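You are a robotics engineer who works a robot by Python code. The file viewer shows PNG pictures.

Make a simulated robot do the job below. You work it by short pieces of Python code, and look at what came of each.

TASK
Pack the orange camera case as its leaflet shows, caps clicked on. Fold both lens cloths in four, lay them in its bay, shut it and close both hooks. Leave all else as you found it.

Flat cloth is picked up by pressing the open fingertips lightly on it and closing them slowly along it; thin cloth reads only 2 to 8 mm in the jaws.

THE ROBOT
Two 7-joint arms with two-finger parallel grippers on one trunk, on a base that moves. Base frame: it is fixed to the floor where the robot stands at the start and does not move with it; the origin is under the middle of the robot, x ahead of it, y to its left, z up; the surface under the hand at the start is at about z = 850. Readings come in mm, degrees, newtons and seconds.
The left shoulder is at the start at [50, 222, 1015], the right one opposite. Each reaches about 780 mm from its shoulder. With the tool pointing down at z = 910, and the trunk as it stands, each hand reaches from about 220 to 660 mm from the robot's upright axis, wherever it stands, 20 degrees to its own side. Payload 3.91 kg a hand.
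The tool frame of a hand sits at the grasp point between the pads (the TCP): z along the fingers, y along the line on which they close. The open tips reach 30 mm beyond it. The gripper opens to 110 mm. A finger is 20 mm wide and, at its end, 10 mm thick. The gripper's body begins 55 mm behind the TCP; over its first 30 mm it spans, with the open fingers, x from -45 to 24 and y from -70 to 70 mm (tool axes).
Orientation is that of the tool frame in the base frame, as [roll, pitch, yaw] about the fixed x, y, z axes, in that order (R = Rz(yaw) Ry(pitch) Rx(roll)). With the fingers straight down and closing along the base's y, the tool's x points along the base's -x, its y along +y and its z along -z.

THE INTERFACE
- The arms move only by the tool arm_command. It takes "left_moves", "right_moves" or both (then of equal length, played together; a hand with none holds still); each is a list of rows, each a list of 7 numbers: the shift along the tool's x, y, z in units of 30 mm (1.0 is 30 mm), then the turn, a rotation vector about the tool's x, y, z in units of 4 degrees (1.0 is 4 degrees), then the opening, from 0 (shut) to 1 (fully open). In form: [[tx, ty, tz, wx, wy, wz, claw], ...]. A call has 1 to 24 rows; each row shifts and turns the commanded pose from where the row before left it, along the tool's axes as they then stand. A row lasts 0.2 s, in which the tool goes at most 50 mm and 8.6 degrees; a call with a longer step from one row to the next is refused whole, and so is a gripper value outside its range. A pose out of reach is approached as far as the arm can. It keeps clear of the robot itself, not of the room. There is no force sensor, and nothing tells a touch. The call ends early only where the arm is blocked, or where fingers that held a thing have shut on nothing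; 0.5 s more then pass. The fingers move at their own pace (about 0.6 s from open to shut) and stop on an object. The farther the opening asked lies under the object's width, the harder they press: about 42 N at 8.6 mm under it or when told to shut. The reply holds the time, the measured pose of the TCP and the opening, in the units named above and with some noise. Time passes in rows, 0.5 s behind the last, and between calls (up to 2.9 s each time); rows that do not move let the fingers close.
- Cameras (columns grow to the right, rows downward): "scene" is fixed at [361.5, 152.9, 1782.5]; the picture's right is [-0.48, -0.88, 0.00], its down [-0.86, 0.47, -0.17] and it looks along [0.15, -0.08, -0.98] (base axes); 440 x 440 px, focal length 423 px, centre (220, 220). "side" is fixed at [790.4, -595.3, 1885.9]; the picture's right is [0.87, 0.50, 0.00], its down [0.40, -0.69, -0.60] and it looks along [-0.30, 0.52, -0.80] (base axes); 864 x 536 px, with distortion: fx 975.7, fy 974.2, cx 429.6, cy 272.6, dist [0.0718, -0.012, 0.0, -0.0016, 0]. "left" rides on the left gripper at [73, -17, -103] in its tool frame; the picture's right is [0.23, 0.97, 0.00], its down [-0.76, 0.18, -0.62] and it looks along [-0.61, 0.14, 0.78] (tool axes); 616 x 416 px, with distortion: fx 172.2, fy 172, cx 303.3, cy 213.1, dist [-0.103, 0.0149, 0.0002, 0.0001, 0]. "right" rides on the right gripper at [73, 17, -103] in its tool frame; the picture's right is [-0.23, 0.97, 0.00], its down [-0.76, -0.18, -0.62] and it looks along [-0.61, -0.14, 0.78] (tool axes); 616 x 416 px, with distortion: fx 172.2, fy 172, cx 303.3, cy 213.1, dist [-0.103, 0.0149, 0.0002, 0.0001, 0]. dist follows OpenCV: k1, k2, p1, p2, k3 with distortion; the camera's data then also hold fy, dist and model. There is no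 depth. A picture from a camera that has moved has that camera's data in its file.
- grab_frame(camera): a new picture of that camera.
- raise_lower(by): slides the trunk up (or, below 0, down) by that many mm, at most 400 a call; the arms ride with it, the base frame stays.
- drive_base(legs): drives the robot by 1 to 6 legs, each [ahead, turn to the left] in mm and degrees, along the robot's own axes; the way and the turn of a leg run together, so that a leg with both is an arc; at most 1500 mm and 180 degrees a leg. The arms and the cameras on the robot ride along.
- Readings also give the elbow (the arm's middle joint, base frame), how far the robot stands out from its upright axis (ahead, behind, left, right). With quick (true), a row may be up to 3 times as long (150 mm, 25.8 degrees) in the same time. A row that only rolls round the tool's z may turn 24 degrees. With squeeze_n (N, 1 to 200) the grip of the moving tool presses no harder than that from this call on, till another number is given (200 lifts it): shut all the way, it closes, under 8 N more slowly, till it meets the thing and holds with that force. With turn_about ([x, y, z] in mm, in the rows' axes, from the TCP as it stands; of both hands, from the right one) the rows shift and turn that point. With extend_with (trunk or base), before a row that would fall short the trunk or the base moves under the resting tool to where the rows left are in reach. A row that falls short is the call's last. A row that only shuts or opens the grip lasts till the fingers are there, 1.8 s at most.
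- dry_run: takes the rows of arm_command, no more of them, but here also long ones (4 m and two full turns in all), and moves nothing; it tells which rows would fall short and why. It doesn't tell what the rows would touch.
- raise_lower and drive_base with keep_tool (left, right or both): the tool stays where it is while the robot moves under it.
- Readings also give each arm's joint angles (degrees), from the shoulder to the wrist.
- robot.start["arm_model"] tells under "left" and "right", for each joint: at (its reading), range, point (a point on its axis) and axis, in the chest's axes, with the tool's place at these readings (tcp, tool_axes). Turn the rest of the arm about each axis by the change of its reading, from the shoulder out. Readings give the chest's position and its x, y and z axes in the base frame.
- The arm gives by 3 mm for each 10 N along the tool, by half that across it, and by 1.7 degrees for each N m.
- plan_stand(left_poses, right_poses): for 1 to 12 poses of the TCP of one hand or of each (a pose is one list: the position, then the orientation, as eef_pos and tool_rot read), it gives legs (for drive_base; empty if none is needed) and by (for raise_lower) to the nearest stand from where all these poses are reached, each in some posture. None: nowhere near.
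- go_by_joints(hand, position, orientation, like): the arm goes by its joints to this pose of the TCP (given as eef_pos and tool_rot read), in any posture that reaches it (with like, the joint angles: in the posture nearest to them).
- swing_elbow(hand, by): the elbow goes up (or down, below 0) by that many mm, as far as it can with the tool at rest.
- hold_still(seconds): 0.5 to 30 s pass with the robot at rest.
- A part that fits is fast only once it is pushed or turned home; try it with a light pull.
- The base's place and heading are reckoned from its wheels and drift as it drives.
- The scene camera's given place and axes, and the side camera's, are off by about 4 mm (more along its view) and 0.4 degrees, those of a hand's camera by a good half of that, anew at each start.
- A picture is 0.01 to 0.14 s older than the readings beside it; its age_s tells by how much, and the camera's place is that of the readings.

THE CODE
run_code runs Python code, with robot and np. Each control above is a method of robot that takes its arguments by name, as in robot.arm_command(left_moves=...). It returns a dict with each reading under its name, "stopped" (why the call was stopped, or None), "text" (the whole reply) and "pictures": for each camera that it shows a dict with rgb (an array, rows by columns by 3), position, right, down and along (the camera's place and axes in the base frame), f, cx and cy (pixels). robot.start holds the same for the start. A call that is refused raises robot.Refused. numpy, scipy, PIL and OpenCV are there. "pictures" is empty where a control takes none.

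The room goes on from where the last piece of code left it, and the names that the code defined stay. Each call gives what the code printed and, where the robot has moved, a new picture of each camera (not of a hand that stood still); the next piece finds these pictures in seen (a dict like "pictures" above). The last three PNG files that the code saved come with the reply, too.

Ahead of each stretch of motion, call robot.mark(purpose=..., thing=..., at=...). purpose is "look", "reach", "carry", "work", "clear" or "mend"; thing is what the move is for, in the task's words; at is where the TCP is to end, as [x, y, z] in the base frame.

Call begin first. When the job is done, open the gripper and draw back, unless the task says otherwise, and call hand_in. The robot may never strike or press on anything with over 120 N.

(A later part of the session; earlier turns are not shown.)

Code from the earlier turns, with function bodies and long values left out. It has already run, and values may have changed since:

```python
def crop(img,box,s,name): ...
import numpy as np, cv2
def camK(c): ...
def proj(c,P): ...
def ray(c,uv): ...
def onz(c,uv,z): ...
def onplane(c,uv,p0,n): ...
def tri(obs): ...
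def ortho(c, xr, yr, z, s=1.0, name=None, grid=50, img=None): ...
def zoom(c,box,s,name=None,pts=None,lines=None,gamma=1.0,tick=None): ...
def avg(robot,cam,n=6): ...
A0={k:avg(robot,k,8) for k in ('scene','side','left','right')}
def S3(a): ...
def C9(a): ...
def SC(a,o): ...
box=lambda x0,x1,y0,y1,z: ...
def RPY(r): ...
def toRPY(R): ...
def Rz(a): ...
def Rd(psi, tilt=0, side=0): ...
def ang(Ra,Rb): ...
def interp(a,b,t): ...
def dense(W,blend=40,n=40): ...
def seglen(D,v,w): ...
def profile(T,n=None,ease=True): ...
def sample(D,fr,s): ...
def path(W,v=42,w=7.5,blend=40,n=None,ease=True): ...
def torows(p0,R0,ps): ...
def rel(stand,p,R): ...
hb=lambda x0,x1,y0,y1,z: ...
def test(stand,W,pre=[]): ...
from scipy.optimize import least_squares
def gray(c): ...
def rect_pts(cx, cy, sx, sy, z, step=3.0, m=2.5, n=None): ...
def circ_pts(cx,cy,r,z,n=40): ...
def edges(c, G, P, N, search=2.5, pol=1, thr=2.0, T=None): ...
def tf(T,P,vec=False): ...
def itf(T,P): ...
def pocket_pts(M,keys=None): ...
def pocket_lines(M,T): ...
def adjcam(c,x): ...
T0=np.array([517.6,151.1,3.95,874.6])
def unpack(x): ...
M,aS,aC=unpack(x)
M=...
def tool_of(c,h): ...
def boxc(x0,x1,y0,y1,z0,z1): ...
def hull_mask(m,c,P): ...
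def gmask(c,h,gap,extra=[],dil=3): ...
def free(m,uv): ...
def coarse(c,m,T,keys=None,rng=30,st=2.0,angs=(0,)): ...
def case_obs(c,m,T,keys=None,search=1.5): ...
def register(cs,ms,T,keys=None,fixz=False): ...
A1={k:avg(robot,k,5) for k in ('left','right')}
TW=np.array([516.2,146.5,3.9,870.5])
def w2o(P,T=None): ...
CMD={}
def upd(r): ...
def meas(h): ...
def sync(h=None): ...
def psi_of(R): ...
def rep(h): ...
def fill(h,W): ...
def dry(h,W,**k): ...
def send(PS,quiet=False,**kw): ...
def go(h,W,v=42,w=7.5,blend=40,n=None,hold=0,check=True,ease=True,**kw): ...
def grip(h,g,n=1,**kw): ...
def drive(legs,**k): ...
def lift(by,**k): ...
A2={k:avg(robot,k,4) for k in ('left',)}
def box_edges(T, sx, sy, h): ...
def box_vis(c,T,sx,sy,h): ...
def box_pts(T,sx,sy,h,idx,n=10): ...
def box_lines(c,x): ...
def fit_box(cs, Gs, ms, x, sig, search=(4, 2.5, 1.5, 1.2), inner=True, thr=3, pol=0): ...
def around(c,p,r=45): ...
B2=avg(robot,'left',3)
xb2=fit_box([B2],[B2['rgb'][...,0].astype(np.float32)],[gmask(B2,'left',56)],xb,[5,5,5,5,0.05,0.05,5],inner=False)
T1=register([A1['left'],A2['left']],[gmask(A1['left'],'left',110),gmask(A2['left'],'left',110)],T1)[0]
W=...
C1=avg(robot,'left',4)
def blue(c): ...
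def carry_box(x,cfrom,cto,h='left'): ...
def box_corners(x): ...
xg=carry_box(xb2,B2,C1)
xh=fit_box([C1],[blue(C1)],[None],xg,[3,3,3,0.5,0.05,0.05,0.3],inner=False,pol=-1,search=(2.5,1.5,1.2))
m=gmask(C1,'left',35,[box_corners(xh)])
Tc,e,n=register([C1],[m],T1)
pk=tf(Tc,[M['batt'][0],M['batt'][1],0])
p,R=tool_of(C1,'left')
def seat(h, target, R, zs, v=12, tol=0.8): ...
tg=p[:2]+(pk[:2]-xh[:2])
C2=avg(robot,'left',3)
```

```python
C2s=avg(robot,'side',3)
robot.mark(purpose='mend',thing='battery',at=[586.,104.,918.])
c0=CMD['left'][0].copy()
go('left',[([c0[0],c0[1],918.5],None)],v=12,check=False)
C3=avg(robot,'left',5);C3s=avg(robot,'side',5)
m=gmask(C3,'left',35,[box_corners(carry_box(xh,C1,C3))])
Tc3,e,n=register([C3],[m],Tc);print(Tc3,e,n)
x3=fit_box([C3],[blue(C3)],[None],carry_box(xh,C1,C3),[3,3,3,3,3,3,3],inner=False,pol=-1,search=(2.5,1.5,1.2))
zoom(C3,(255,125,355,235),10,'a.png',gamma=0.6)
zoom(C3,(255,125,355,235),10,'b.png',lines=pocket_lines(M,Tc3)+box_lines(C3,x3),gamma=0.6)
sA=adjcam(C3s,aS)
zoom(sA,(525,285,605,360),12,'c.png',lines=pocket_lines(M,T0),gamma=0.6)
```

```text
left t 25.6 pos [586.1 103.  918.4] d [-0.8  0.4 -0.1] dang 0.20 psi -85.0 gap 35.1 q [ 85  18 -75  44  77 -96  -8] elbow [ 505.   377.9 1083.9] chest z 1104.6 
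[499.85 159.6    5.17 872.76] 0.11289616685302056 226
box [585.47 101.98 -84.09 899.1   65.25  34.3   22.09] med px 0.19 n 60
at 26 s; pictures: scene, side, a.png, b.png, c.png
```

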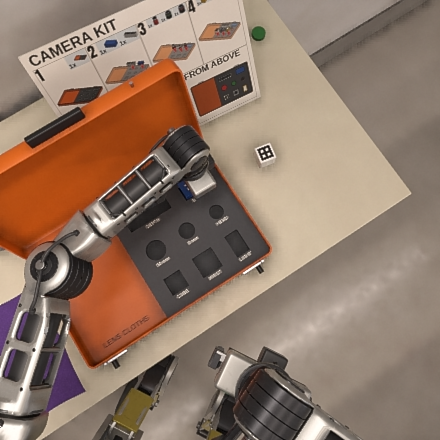

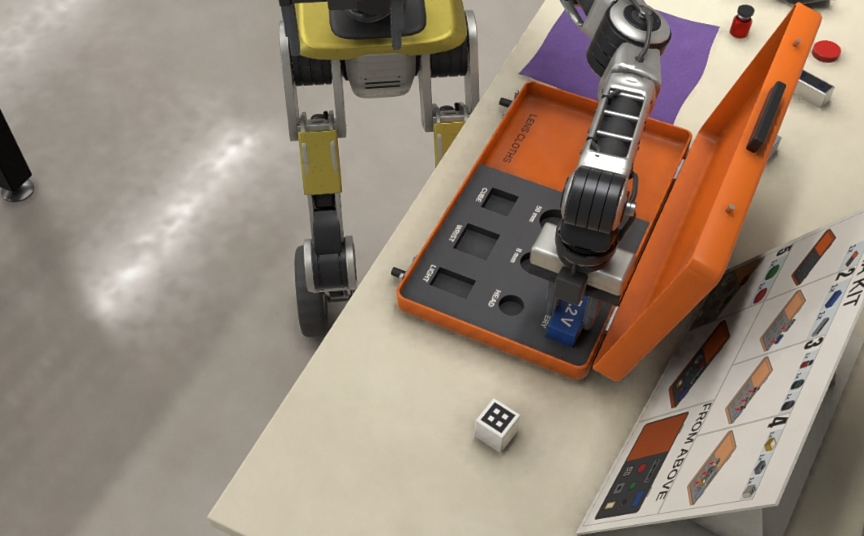

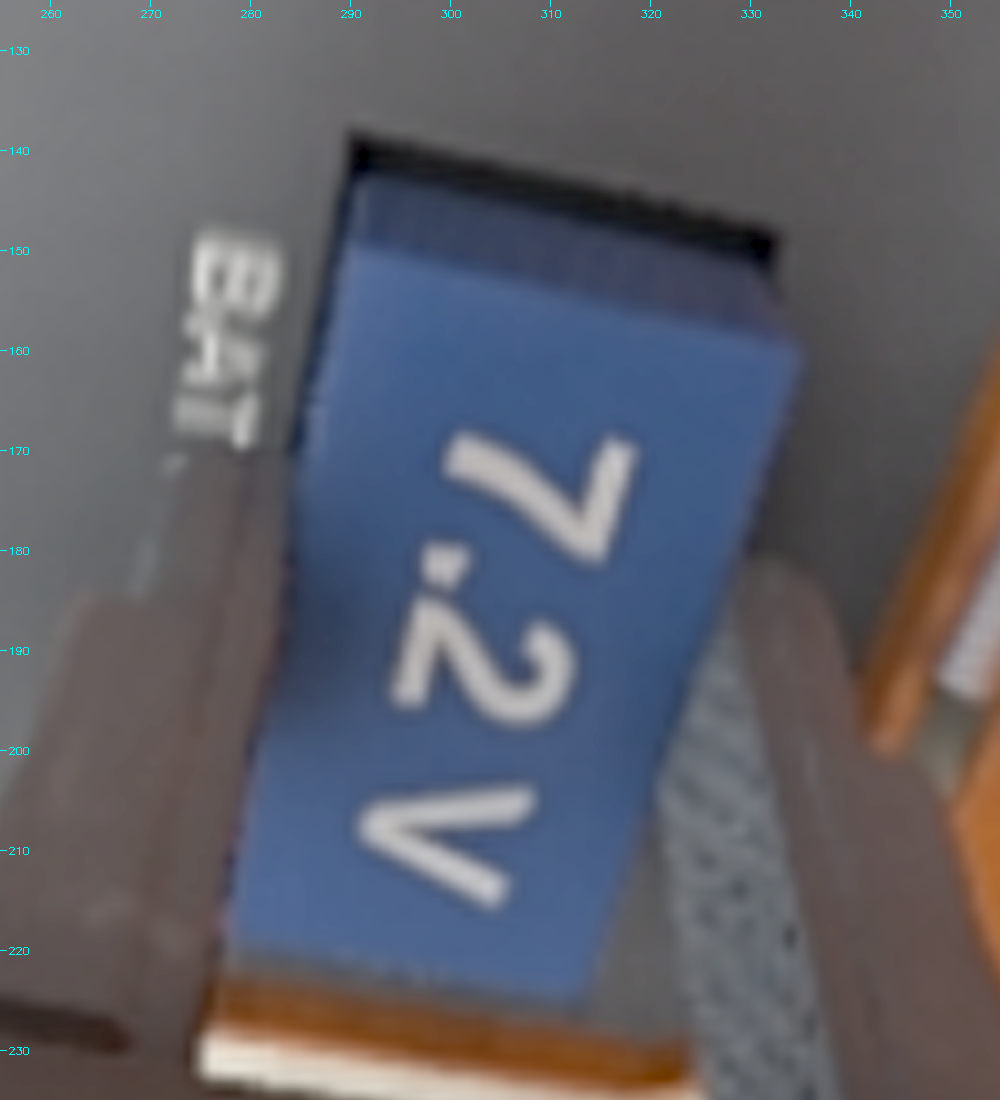

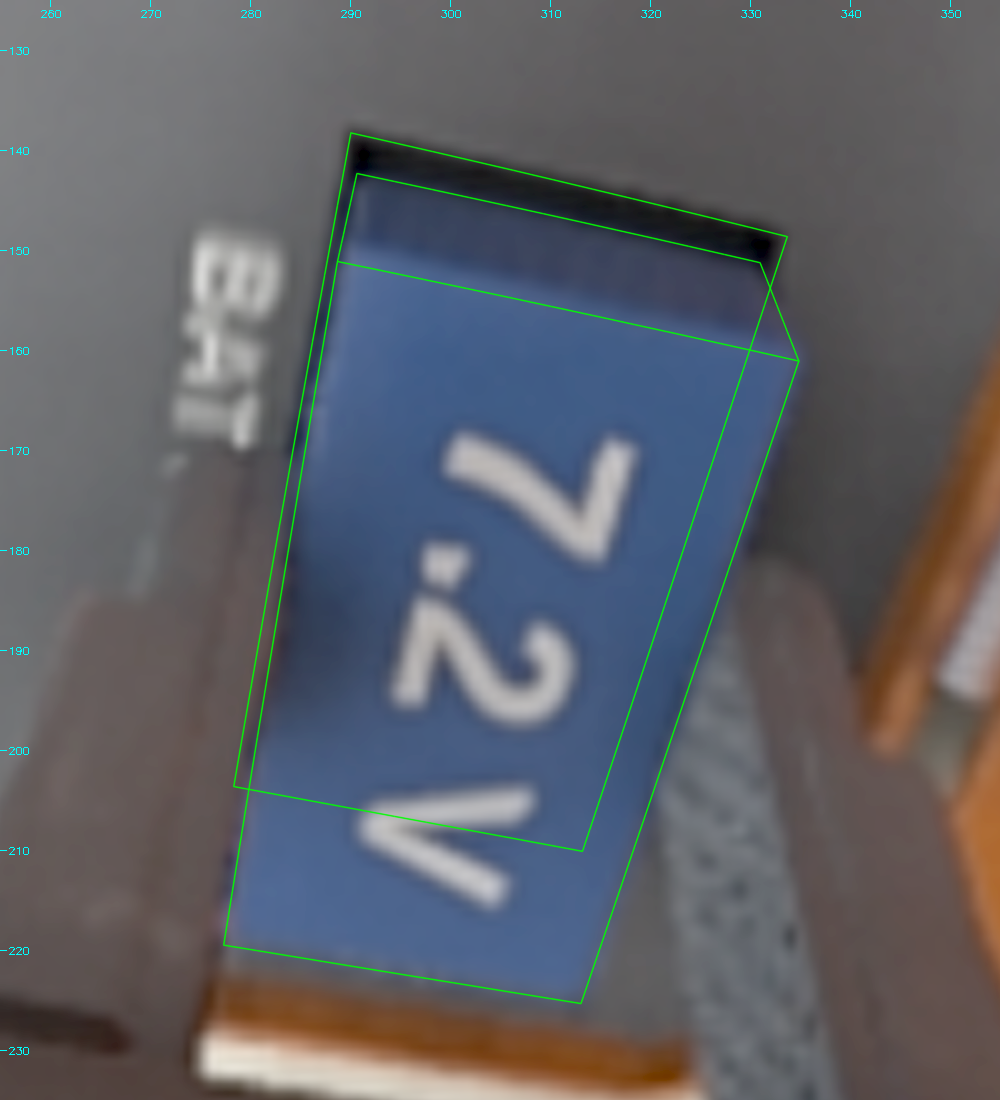

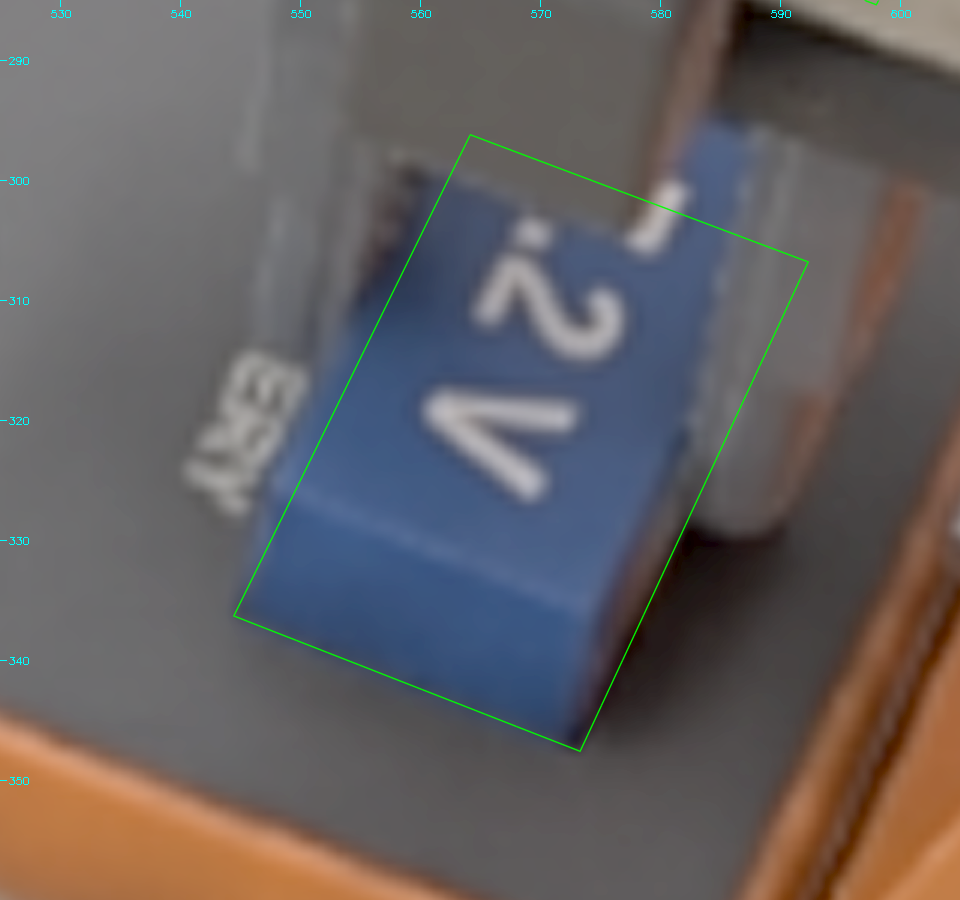

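```python
c0=CMD['left'][0]+tf(Tc3,[0.3,1.8,0],True)
go('left',[([c0[0],c0[1],918.0],None),([c0[0],c0[1],911],None)],v=5,blend=0.5,check=False)
if meas('left')[0][2]-911<2:
    robot.mark(purpose='carry',thing='battery',at=[float(c0[0]),float(c0[1]),904.])
    go('left',[([c0[0],c0[1],903.5],None)],v=6,check=False)
C4=avg(robot,'left',3);C4s=avg(robot,'side',3)
zoom(C4,(255,125,355,235),8,'a.png',gamma=0.6)
zoom(C4s,(525,285,605,360),10,'c.png',gamma=0.6)
```

```text
left t 26.5 pos [586.6 104.6 911.5] d [-0.44  0.18  0.5 ] dang 0.36 psi -84.9 gap 35.1 q [ 85  19 -77  44  78 -95  -7] elbow [ 506.  381. 1084.] chest z 1104.9 
left t 27.3 pos [586.3 104.7 908.7] d [-0.74  0.28  5.2 ] dang 0.29 psi -85.0 gap 35.1 q [ 84  19 -77  44  78 -94  -7] elbow [ 506.  381. 1082.] chest z 1105.1
at 27 s; pictures: scene, left, side, a.png, c.png
```

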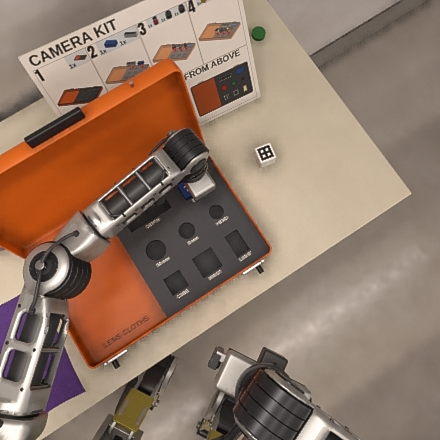

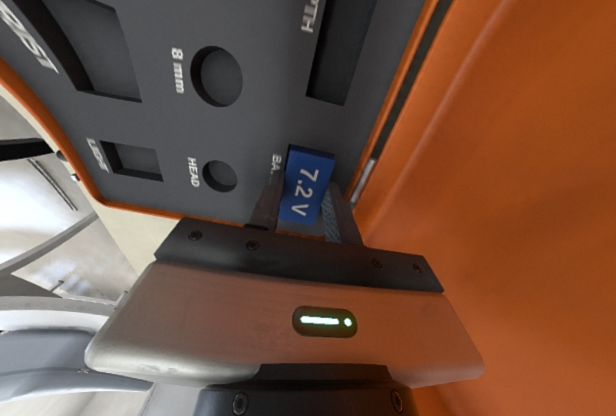

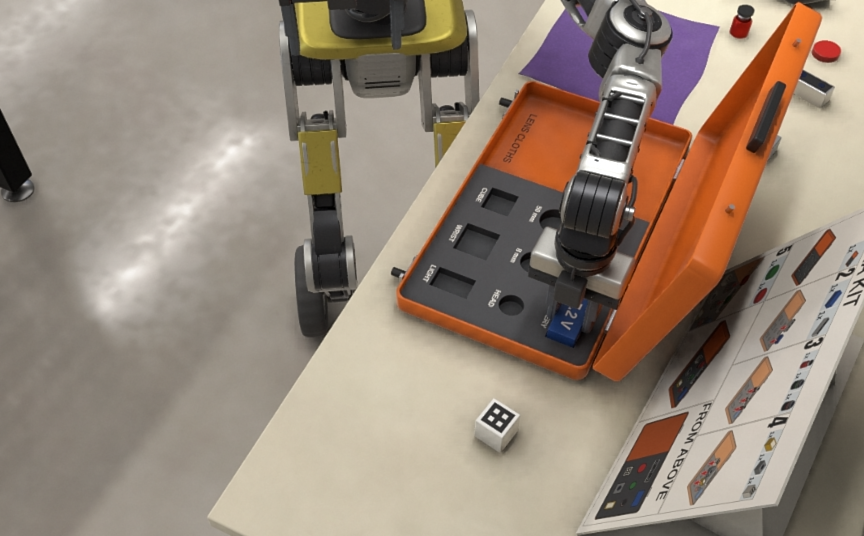

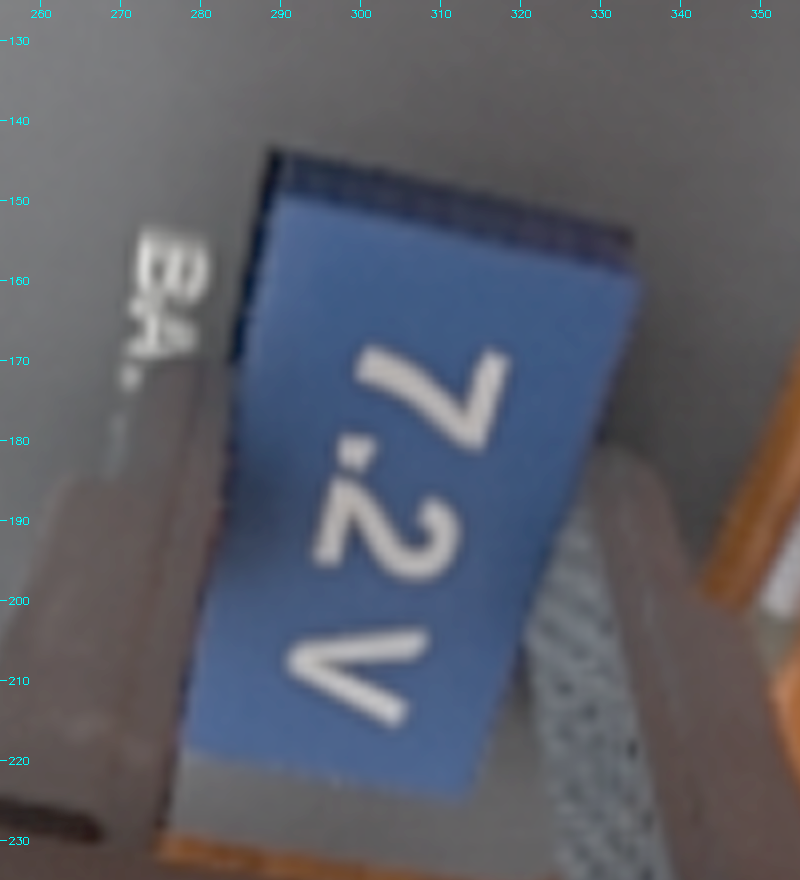

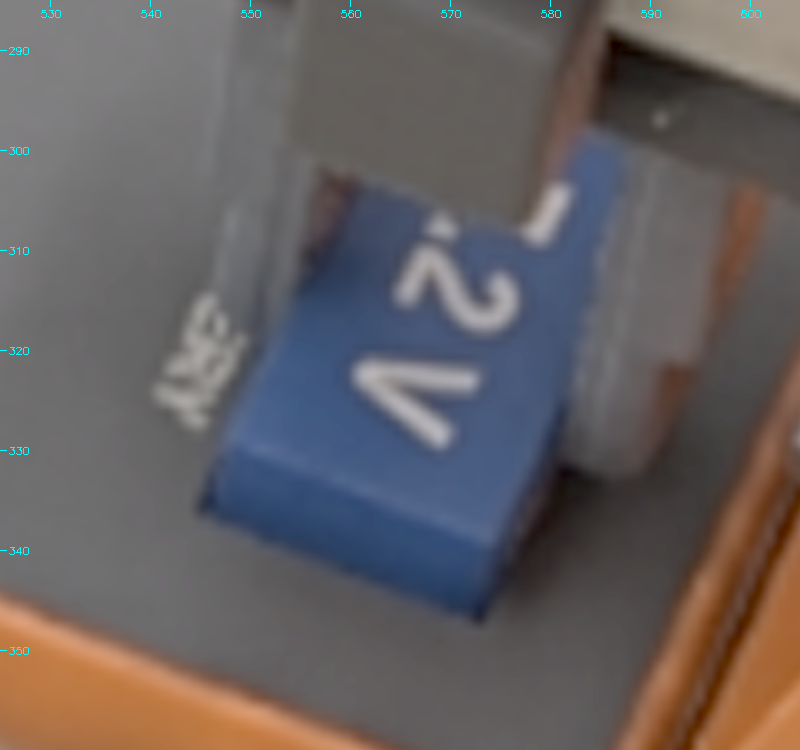

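```python
robot.mark(purpose='clear',thing='battery',at=[float(c0[0]),float(c0[1]),930.])
p_,R_,_=CMD['left']
send({'left':[(np.array([p_[0],p_[1],908.]),R_,24),(np.array([p_[0],p_[1],908.]),R_,50),(np.array([p_[0],p_[1],911.]),R_,50)]})
C5=avg(robot,'left',4);C5s=avg(robot,'side',4)
x5=fit_box([C5],[blue(C5)],[gmask(C5,'left',50,dil=1)],[585.7,102.3,-84.8,885,66,36,12],[3,3,3,5,.05,.05,5],inner=False,pol=-1,search=(4,2.5,1.5,1.2))
zoom(C5,(255,125,355,235),8,'a.png',gamma=0.6,lines=box_lines(C5,x5))
sA=adjcam(C5s,aS)
bw=tf(T0,[M['batt'][0],M['batt'][1],0])
xs=fit_box([sA],[blue(sA)],[None],[bw[0],bw[1],3.95,bw[2]+11,36,66,11],[.5,.5,.5,5,.05,.05,5],inner=True,pol=0,search=(1.5,1.2))
zoom(sA,(525,285,605,360),10,'c.png',gamma=0.6,lines=box_lines(sA,xs))
```

```text
left t 28.6 pos [586.2 104.8 912.1] d [-0.84  0.38  1.1 ] dang 0.33 psi -85.0 gap 50.0 q [ 85  19 -76  45  78 -94  -7] elbow [ 508.  383. 1083.] chest z 1104.9 
box [586.34 101.65 -84.85 882.09  65.99  36.02   2.2 ] med px 0.09 n 60
box [602.19  92.04   4.67 885.59  35.97  66.    12.42] med px 0.20 n 82
at 29 s; pictures: scene, left, side, a.png, c.png
```

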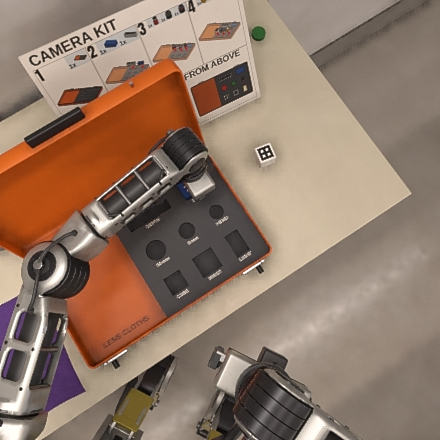

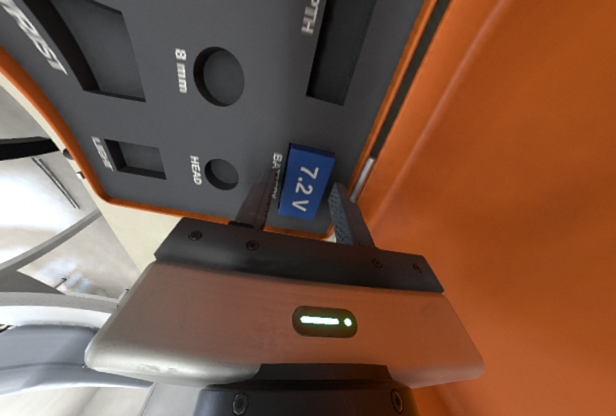

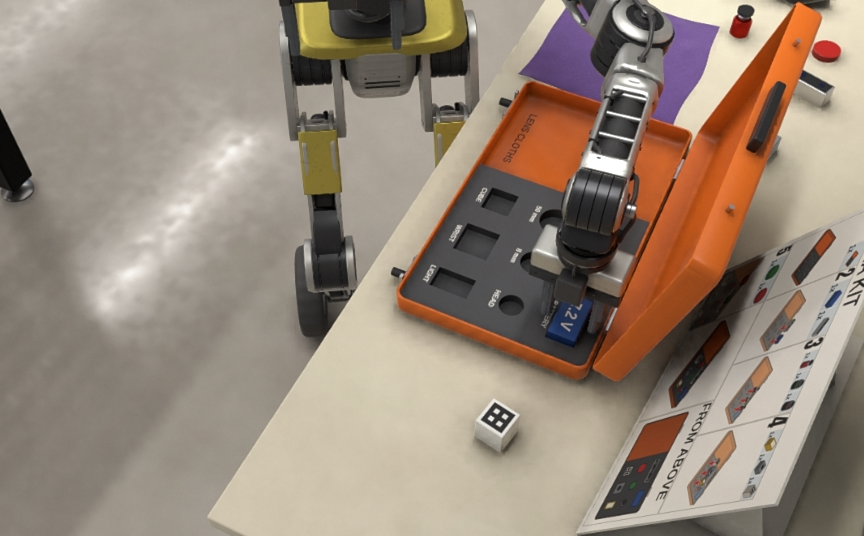

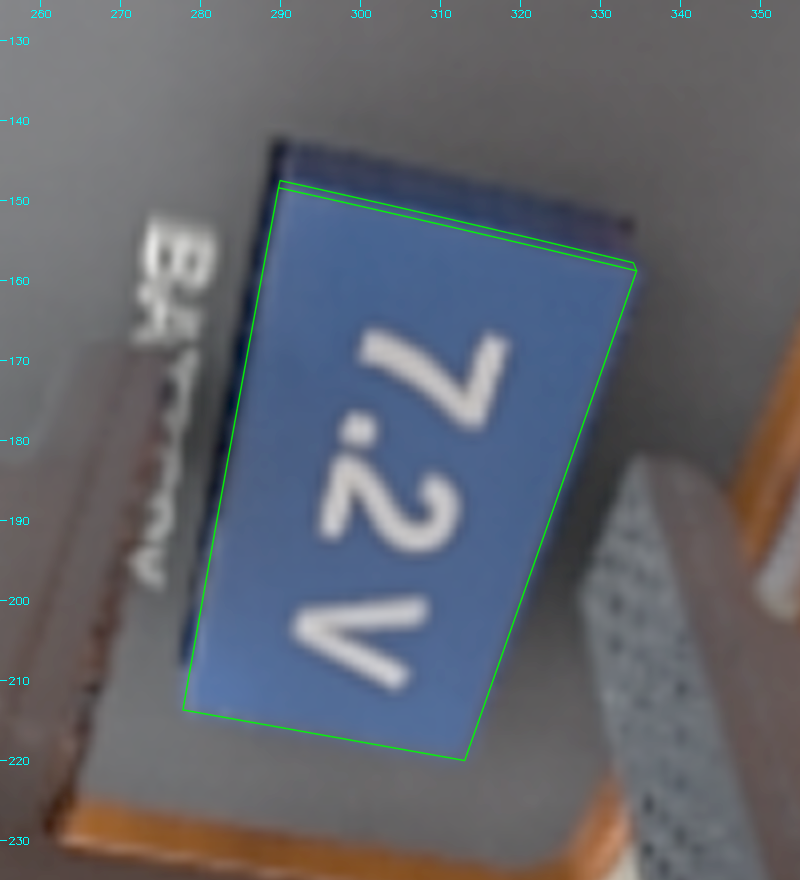

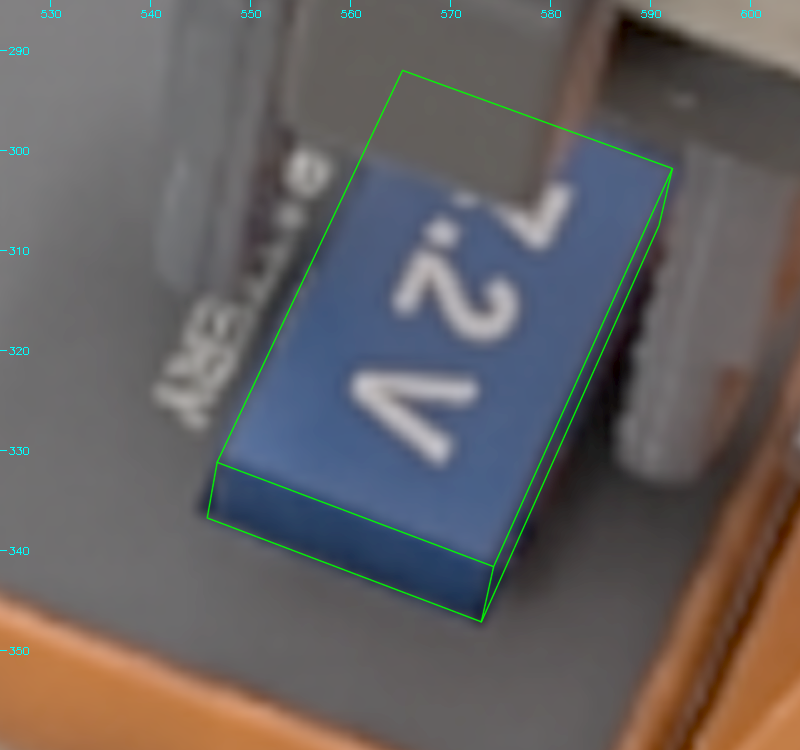

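```python
xd=fit_box([A1['left'],A2['left']],[gray(A1['left']),gray(A2['left'])],[None,None],[681,686,-17,882,99,25,32],[15,15,10,8,.3,.3,8],inner=False,pol=1)
zoom(A2['left'],around(A2['left'],[xd[0],xd[1],870],30),10,'a.png',lines=box_lines(A2['left'],xd))
robot.mark(purpose='reach',thing='depth camera',at=[float(xd[0]),float(xd[1]),897.])
p_=CMD['left'][0]
W=[([p_[0]-3,p_[1]+3,965],None),([550,300,985],Rd(-65)),([550,560,990],Rd(-30)),([xd[0],xd[1],965],Rd(xd[2]),56)]
go('left',W,blend=60,v=46)
D1=avg(robot,'left',4)
xd1=fit_box([D1],[gray(D1)],[gmask(D1,'left',56)],xd,[8,8,5,3,.3,.3,3],inner=False,pol=1)
zoom(D1,around(D1,[xd[0],xd[1],870],80),6,'b.png',lines=box_lines(D1,xd1))
```

```text
box [684.46 688.76 -15.03 872.86  98.49  25.05  26.7 ] med px 0.11 n 119
left t 32.5 pos [683.5 689.1 964.8] d [-0.96  0.34 -0.2 ] dang 0.10 psi -15.0 gap 55.9 q [ 80 116 -76  93  95 -94  16] elbow [ 427.  819. 1131.] chest z 1105.2 
box [682.83 689.43 -13.97 874.17  98.57  24.83  27.13] med px 0.13 n 50
at 32 s; pictures: scene, left, side, a.png, b.png
```

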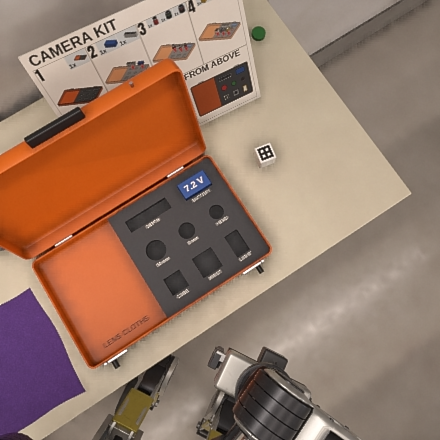

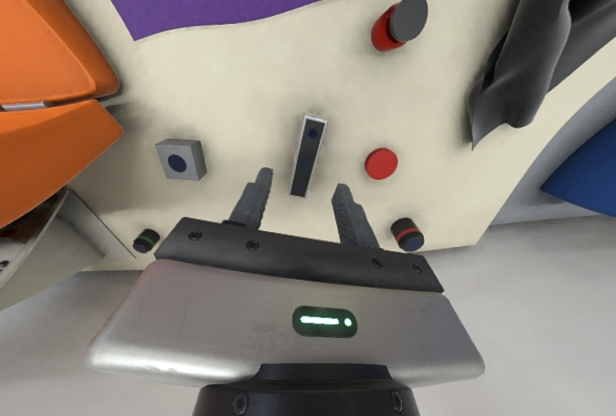

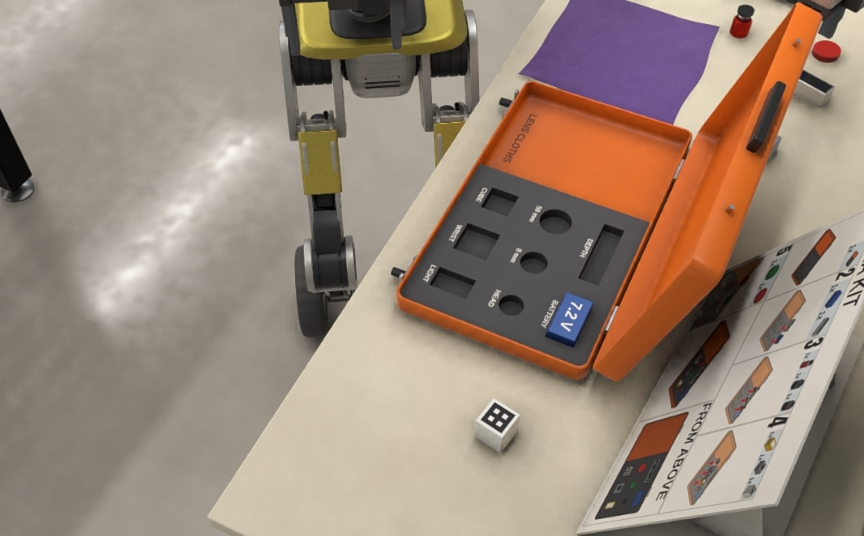

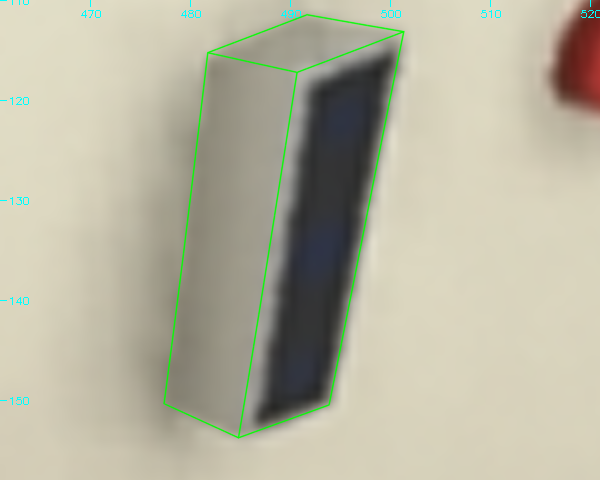

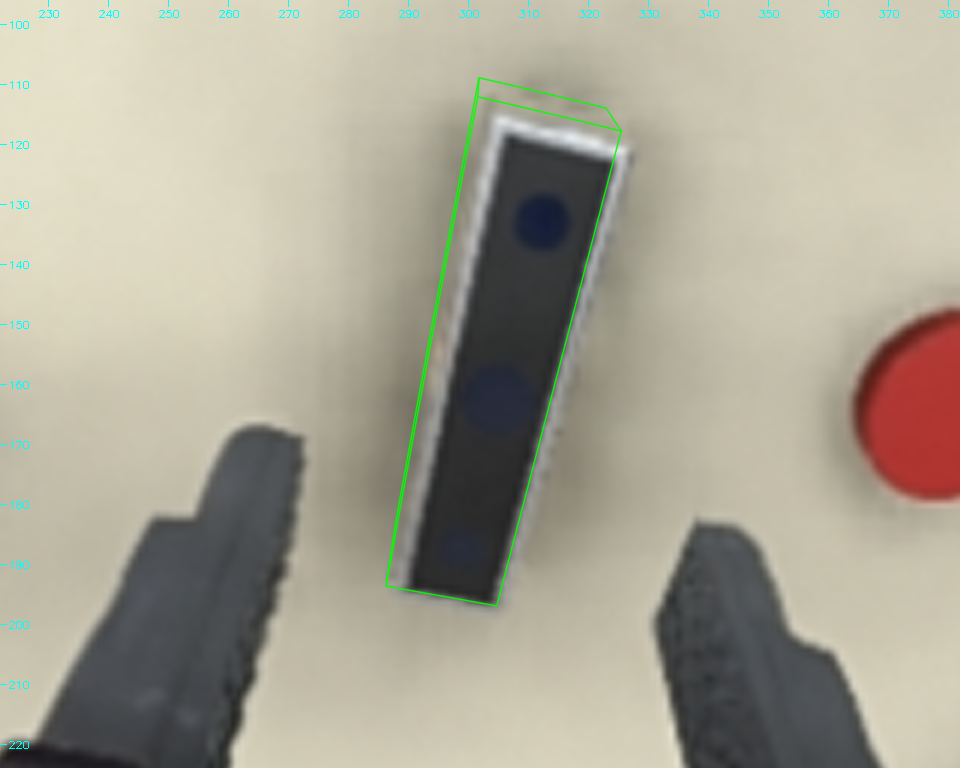

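```python
more = r'''
def fit_flat(cs,Gs,ms,x,sig,pol=1,search=(4,2.5,1.5,1.2),thr=3,quiet=False):
    # x=[x,y,ang,z,sx,sy] rectangle, or [x,y,0,z,r] circle; pol=+1: brighter outside
    x=np.array(x,float);x0=x.copy();sig=np.array(sig,float)
    def pts(x):
        P,N=rect_pts(0,0,x[4],x[5],0,m=2,n=(14,8) if x0[4]>1.5*x0[5] else (10,10)) if len(x)==6 else circ_pts(0,0,x[4],0,48)
        return tf(x[:4],P),tf(x[:4],N,True)
    for se in search:
        ob=[]
        for c,G,m in zip(cs,Gs,ms):
            P,N=pts(x);q,n,ok,st=edges(c,G,P,N,se,pol,thr)
            if m is not None: ok&=free(m,q)
            ob.append((c,q,n,ok))
        f=lambda x:np.concatenate([(((proj(c,pts(x)[0])-q)*n).sum(1))[ok]/0.3 for c,q,n,ok in ob])
        def g(x):
            r=f(x);r=np.sign(r)*np.sqrt(np.log1p(r*r)) if se<=2.5 else np.sign(r)*np.sqrt(2*(np.sqrt(1+r*r)-1))
            return np.r_[r,(x-x0)/sig]
        x=least_squares(g,x).x
    if not quiet: print('flat',x,'med px %.2f'%(np.median(np.abs(f(x)))*0.3),'n',len(f(x)))
    return x
def flat_lines(x):
    if len(x)==6: return [tf(x[:4],[[a*x[4]/2,b*x[5]/2,0] for a,b in ((-1,-1),(1,-1),(1,1),(-1,1),(-1,-1))])]
    q=circ_pts(0,0,x[4],0)[0];return [tf(x[:4],np.vstack([q,q[:1]]))]
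'''
open('more.py','w').write(more);exec(more)
print('8mm lens base',onz(D1,(151,236),850),'top',onz(D1,(141,245),885))
a=[onz(D1,u,880) for u in [(305.7,118),(323.8,122.5),(304.5,196),(290,194)]];print(np.array(a))
ce=np.mean(a,0)
xf=fit_flat([D1],[gray(D1)],[None],[ce[0],ce[1],-14,880,92,19],[5,5,5,.1,5,5])
go('left',[([xf[0],xf[1],925],Rd(xf[2]),46),([xf[0],xf[1],896],None,46)],v=30,blend=20)
D2=avg(robot,'left',4)
xf2=fit_flat([D1,D2],[gray(D1),gray(D2)],[None,None],xf,[5,5,5,10,5,5])
zoom(D2,around(D2,[xf[0],xf[1],870],90),6,'b.png',lines=flat_lines(xf2))
```

```text
8mm lens base [828.45 381.83 850.  ] top [815.79 394.94 885.  ]
[[636.84 693.23 880.  ]
 [641.51 711.21 880.  ]
 [728.47 689.43 880.  ]
 [724.82 671.01 880.  ]]
flat [683.35 691.25 -14.65 880.    91.04  19.16] med px 0.08 n 44
left t 33.9 pos [682.8 691.6 896. ] d [-0.55  0.35  0.  ] dang 0.20 psi -14.5 gap 45.1 q [ 79 116 -88  94  94 -82  16] elbow [ 427.  819. 1125.] chest z 1101.9 
flat [685.16 691.42 -14.71 875.34  93.29  19.71] med px 0.10 n 88
at 34 s; pictures: scene, left, side, b.png
```

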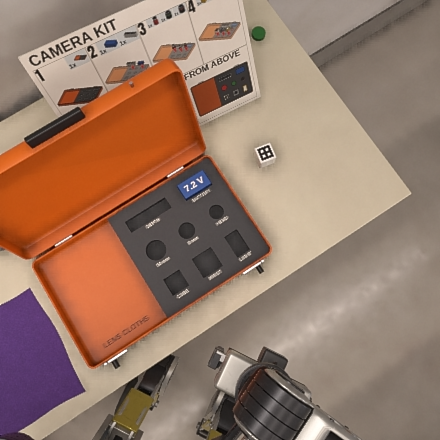

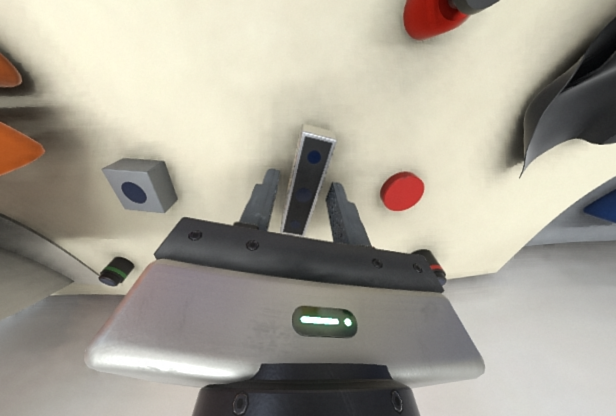

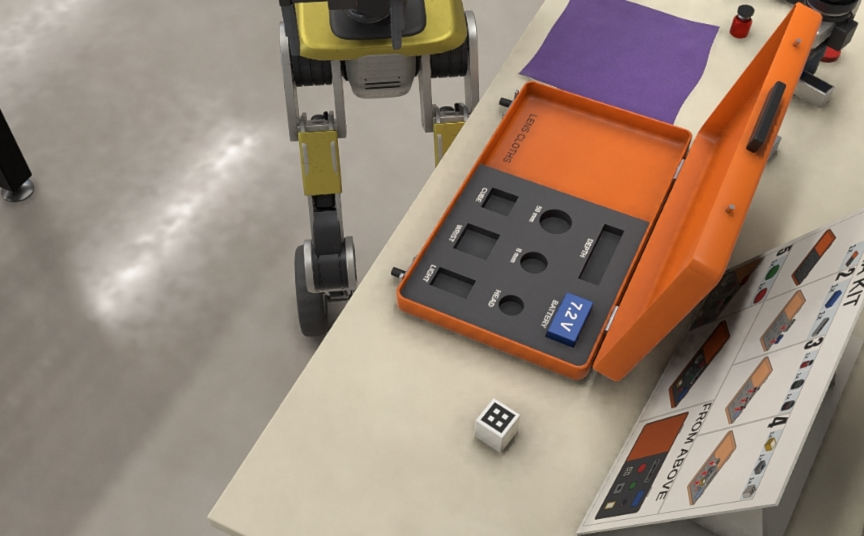

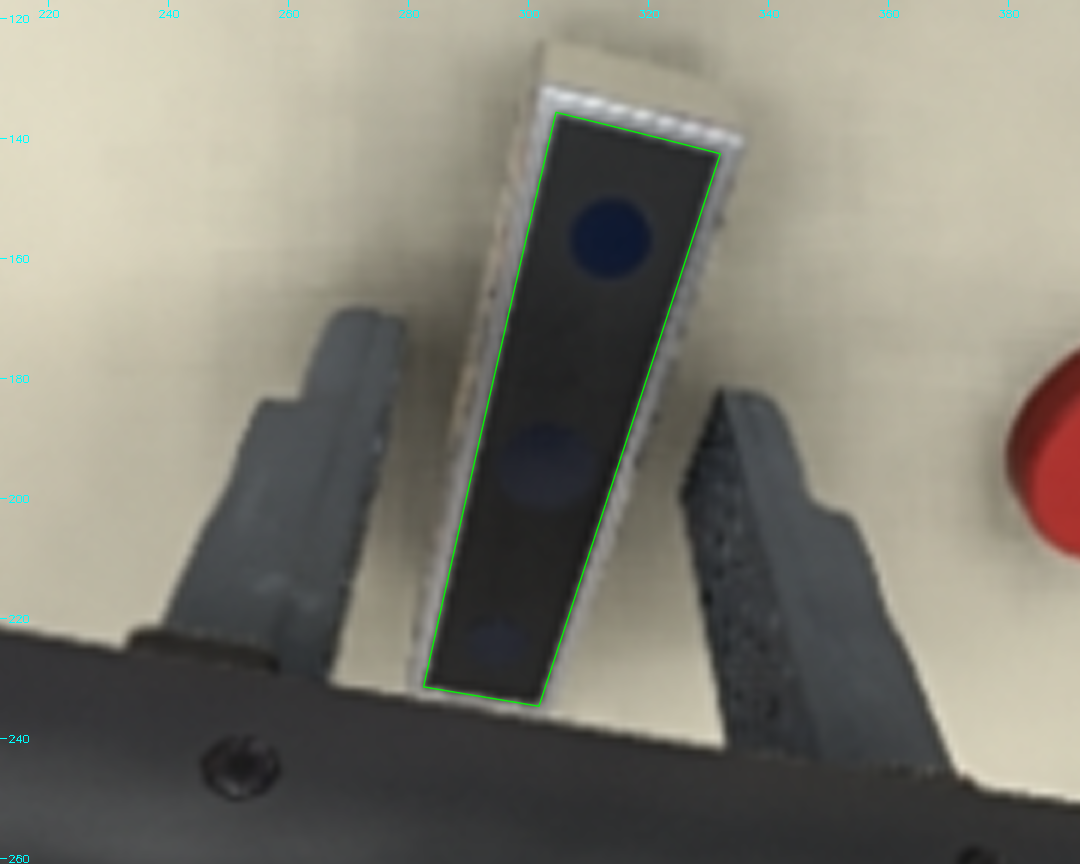

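```python
pt=np.array([xf2[0]+0.4,xf2[1]-0.2,894.2])
send({'left':[(pt,Rd(xf2[2]),46),(pt,Rd(xf2[2]),14)]})
D3=avg(robot,'left',4)
xf3=fit_flat([D3],[gray(D3)],[None],xf2,[5,5,5,.01,.01,.01]);print(tool_of(D3,'left')[0])
views=[(A0['left'],110,[],0),(A1['left'],110,[],1),(A2['left'],110,[],1),(C1,35,[box_corners(xh)],1),(C3,35,[box_corners(x3)],1),(C5,50,[box_corners(x3)],1)]
Ts=[register([c_],[gmask(c_,'left',g,ex)],TW if k==0 else Tc)[0] for c_,g,ex,k in views]
for t in Ts: print(t)
OB=[case_obs(c_,gmask(c_,'left',g,ex),t,search=1.0) for (c_,g,ex,k),t in zip(views,Ts)]
Pp,Np=rect_pts(0,0,xf2[4],xf2[5],0,m=2,n=(14,8))
OBd=[edges(c_,gray(c_),tf(xf2[:4],Pp),tf(xf2[:4],Np,True),1.2,1,3) for c_ in (D1,D2)]
def f(x):
    ad=x[:6];sc_=x[6];TT=[np.r_[x[7:10],x[13]],x[10:14]];xq=x[14:20];dv=x[20:].reshape(-1,6);o=[]
    for i,((c_,g,ex,k),(P,q,n)) in enumerate(zip(views,OB)):
        o.append(((proj(adjcam(adjcam(c_,ad),dv[i]),tf(TT[k],P*sc_))-q)*n).sum(1)/0.3)
    for i,(c_,(q,n,ok,st)) in enumerate(zip((D1,D2),OBd)):
        o.append(((proj(adjcam(adjcam(c_,ad),dv[6+i]),tf(xq[:4],rect_pts(0,0,xq[4],xq[5],0,m=2,n=(14,8))[0]))-q)*n).sum(1)[ok]/0.3)
    r=np.concatenate(o);r=np.sign(r)*np.sqrt(np.log1p(r*r))
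    return np.r_[r,ad/[2,2,3,.23,.23,.23],(sc_-1)/0.004,(dv/[.4,.4,.4,.08,.08,.08]).ravel()]
sol=least_squares(f,np.r_[np.zeros(6),1,TW[:3],Tc,xf2,np.zeros(48)])
cov=np.linalg.inv(sol.jac.T@sol.jac)
np.set_printoptions(precision=3)
print(sol.x[:20]);print(np.sqrt(np.diag(cov))[:20]);print(sol.x[20:].reshape(-1,6))
np.set_printoptions(precision=2)
```

```text
left t 34.6 pos [685.2 691.4 894.9] d [-0.36  0.18  0.7 ] dang 0.32 psi -15.0 gap 25.1 q [ 79 116 -88  93  94 -82  15] elbow [ 429.  818. 1125.] chest z 1101.9 
flat [685.67 691.9  -14.81 875.34  93.29  19.71] med px 0.09 n 44
[685.3  691.46 894.69]
[516.37 145.72   3.76 870.42]
[498.98 158.43   5.12 870.71]
[498.72 158.2    5.15 870.4 ]
[499.83 159.49   5.19 872.69]
[499.85 159.6    5.17 872.76]
[499.88 159.45   5.18 872.75]
[ -1.466   0.838   1.431   0.086  -0.136  -0.013   0.996 517.38  145.763   3.775 499.576 157.574   5.212 872.351 686.875 690.283 -14.61  874.979  93.249
  19.705]
[1.326 1.784 2.523 0.046 0.11  0.14  0.002 1.717 1.426 0.207 1.353 1.511 0.175 2.574 1.959 1.318 0.202 3.112 1.062 0.241]
[[ 0.001  0.167 -0.21   0.056  0.001  0.001]
 [-0.038  0.174 -0.021  0.024  0.001  0.054]
 [ 0.084  0.035 -0.037  0.021 -0.008  0.031]
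 [-0.024 -0.099  0.145 -0.051  0.009 -0.035]
 [-0.055 -0.073  0.123 -0.024 -0.011 -0.021]
 [-0.026 -0.171  0.027 -0.018 -0.007 -0.03 ]
 [ 0.062 -0.044 -0.037 -0.01  -0.002 -0.012]
 [-0.063  0.044  0.037  0.01   0.001  0.011]]
at 35 s; pictures: scene, left, side
```

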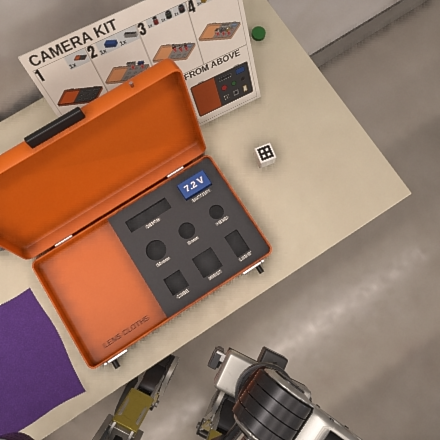

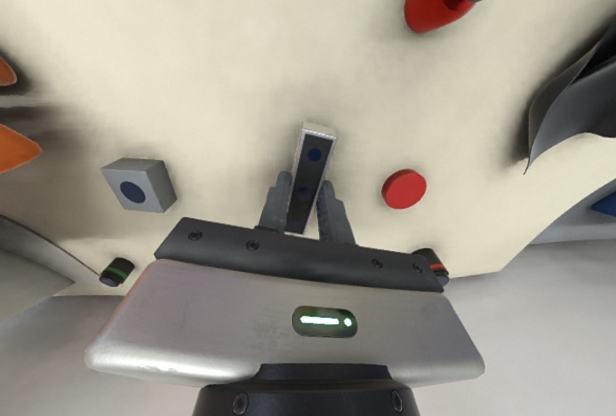

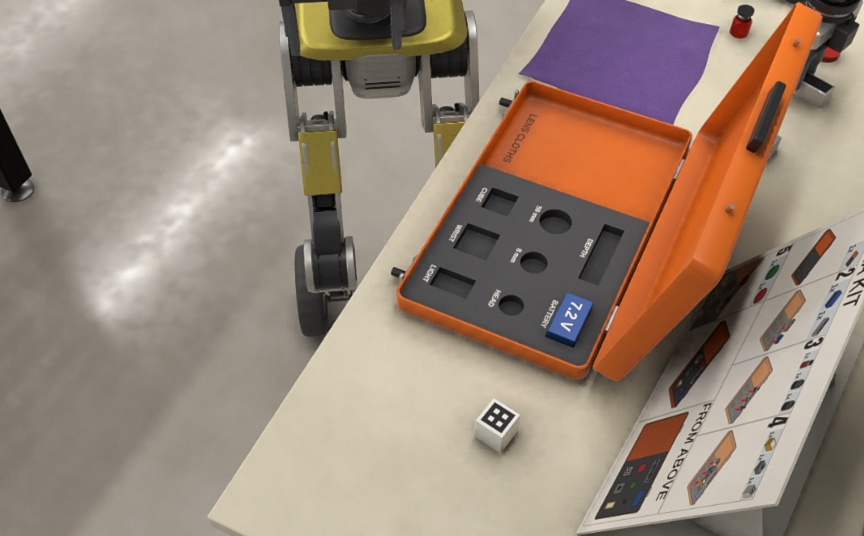

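```python
M0={k:list(v) for k,v in M.items()}
M={k:[a*0.997 for a in v] for k,v in M0.items()}
Tc=register([C1,C3],[gmask(C1,'left',35,[box_corners(xh)]),gmask(C3,'left',35,[box_corners(x3)])],Tc)[0];print(Tc)
def pocket(k,T=None): return tf(Tc if T is None else T,[M[k][0],M[k][1],0])
PLACED={'batt':[35,65,12]}
def placed_masks(T): return [tf(T,boxc(-a/2,a/2,-b/2,b/2,0,h)+[M[k][0],M[k][1],0]) for k,(a,b,h) in PLACED.items()]
pk=pocket('depth')
robot.mark(purpose='carry',thing='depth camera',at=[float(pk[0]),float(pk[1]),907.])
p_=CMD['left'][0]
W=[([p_[0]-2,p_[1],965],None),([550,560,985],Rd(-30)),([550,330,975],Rd(-70)),([pk[0]+.5,pk[1],960],Rd(Tc[2]-90)),([pk[0]+.5,pk[1],923],None)]
go('left',W,blend=50,v=42)
E1=avg(robot,'left',5);E1s=adjcam(avg(robot,'side',4),aS)
xg=carry_box(xf3,D3,E1)
xe=fit_flat([E1],[gray(E1)],[gmask(E1,'left',25,dil=0)*0],xg,[3,3,3,.01,.01,.01],search=(1.5,1.2));print(xg)
xe7=np.r_[xe[:4],99,25,25.5]
Te,e,n=register([E1],[gmask(E1,'left',25,[box_corners(xe7)]+placed_masks(Tc))],Tc);print(Te,e,n)
pk=pocket('depth',Te);print('err',pk[:2]-xe[:2],(Te[2]-90-xe[2]+180)%360-180)
zoom(E1,(255,105,365,245),8,'a.png',gamma=0.6,lines=pocket_lines(M,Te)+box_lines(E1,xe7))
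zoom(E1,(255,105,365,245),8,'b.png',gamma=0.6)
zoom(E1s,(555,210,645,300),10,'c.png',lines=pocket_lines(M0,T0),gamma=0.6)
```

```text
[500.03 159.6    5.18 873.2 ]
left t 38.4 pos [574.2 222.3 922.7] d [-1.11  0.36 -0.3 ] dang 0.15 psi -84.7 gap 25.1 q [ 80  46 -74  86  82 -99   7] elbow [ 564.  508. 1071.] chest z 1102.7 
flat [574.13 221.72 -84.57 903.37  93.29  19.71] med px 0.12 n 43
[574.13 221.69 -84.55 903.37  93.29  19.71]
[499.64 159.7    5.24 873.12] 0.12247449288279624 176
err [0.23 0.4 ] -0.19412060099023165
at 38 s; pictures: scene, left, side, a.png, b.png, c.png
```

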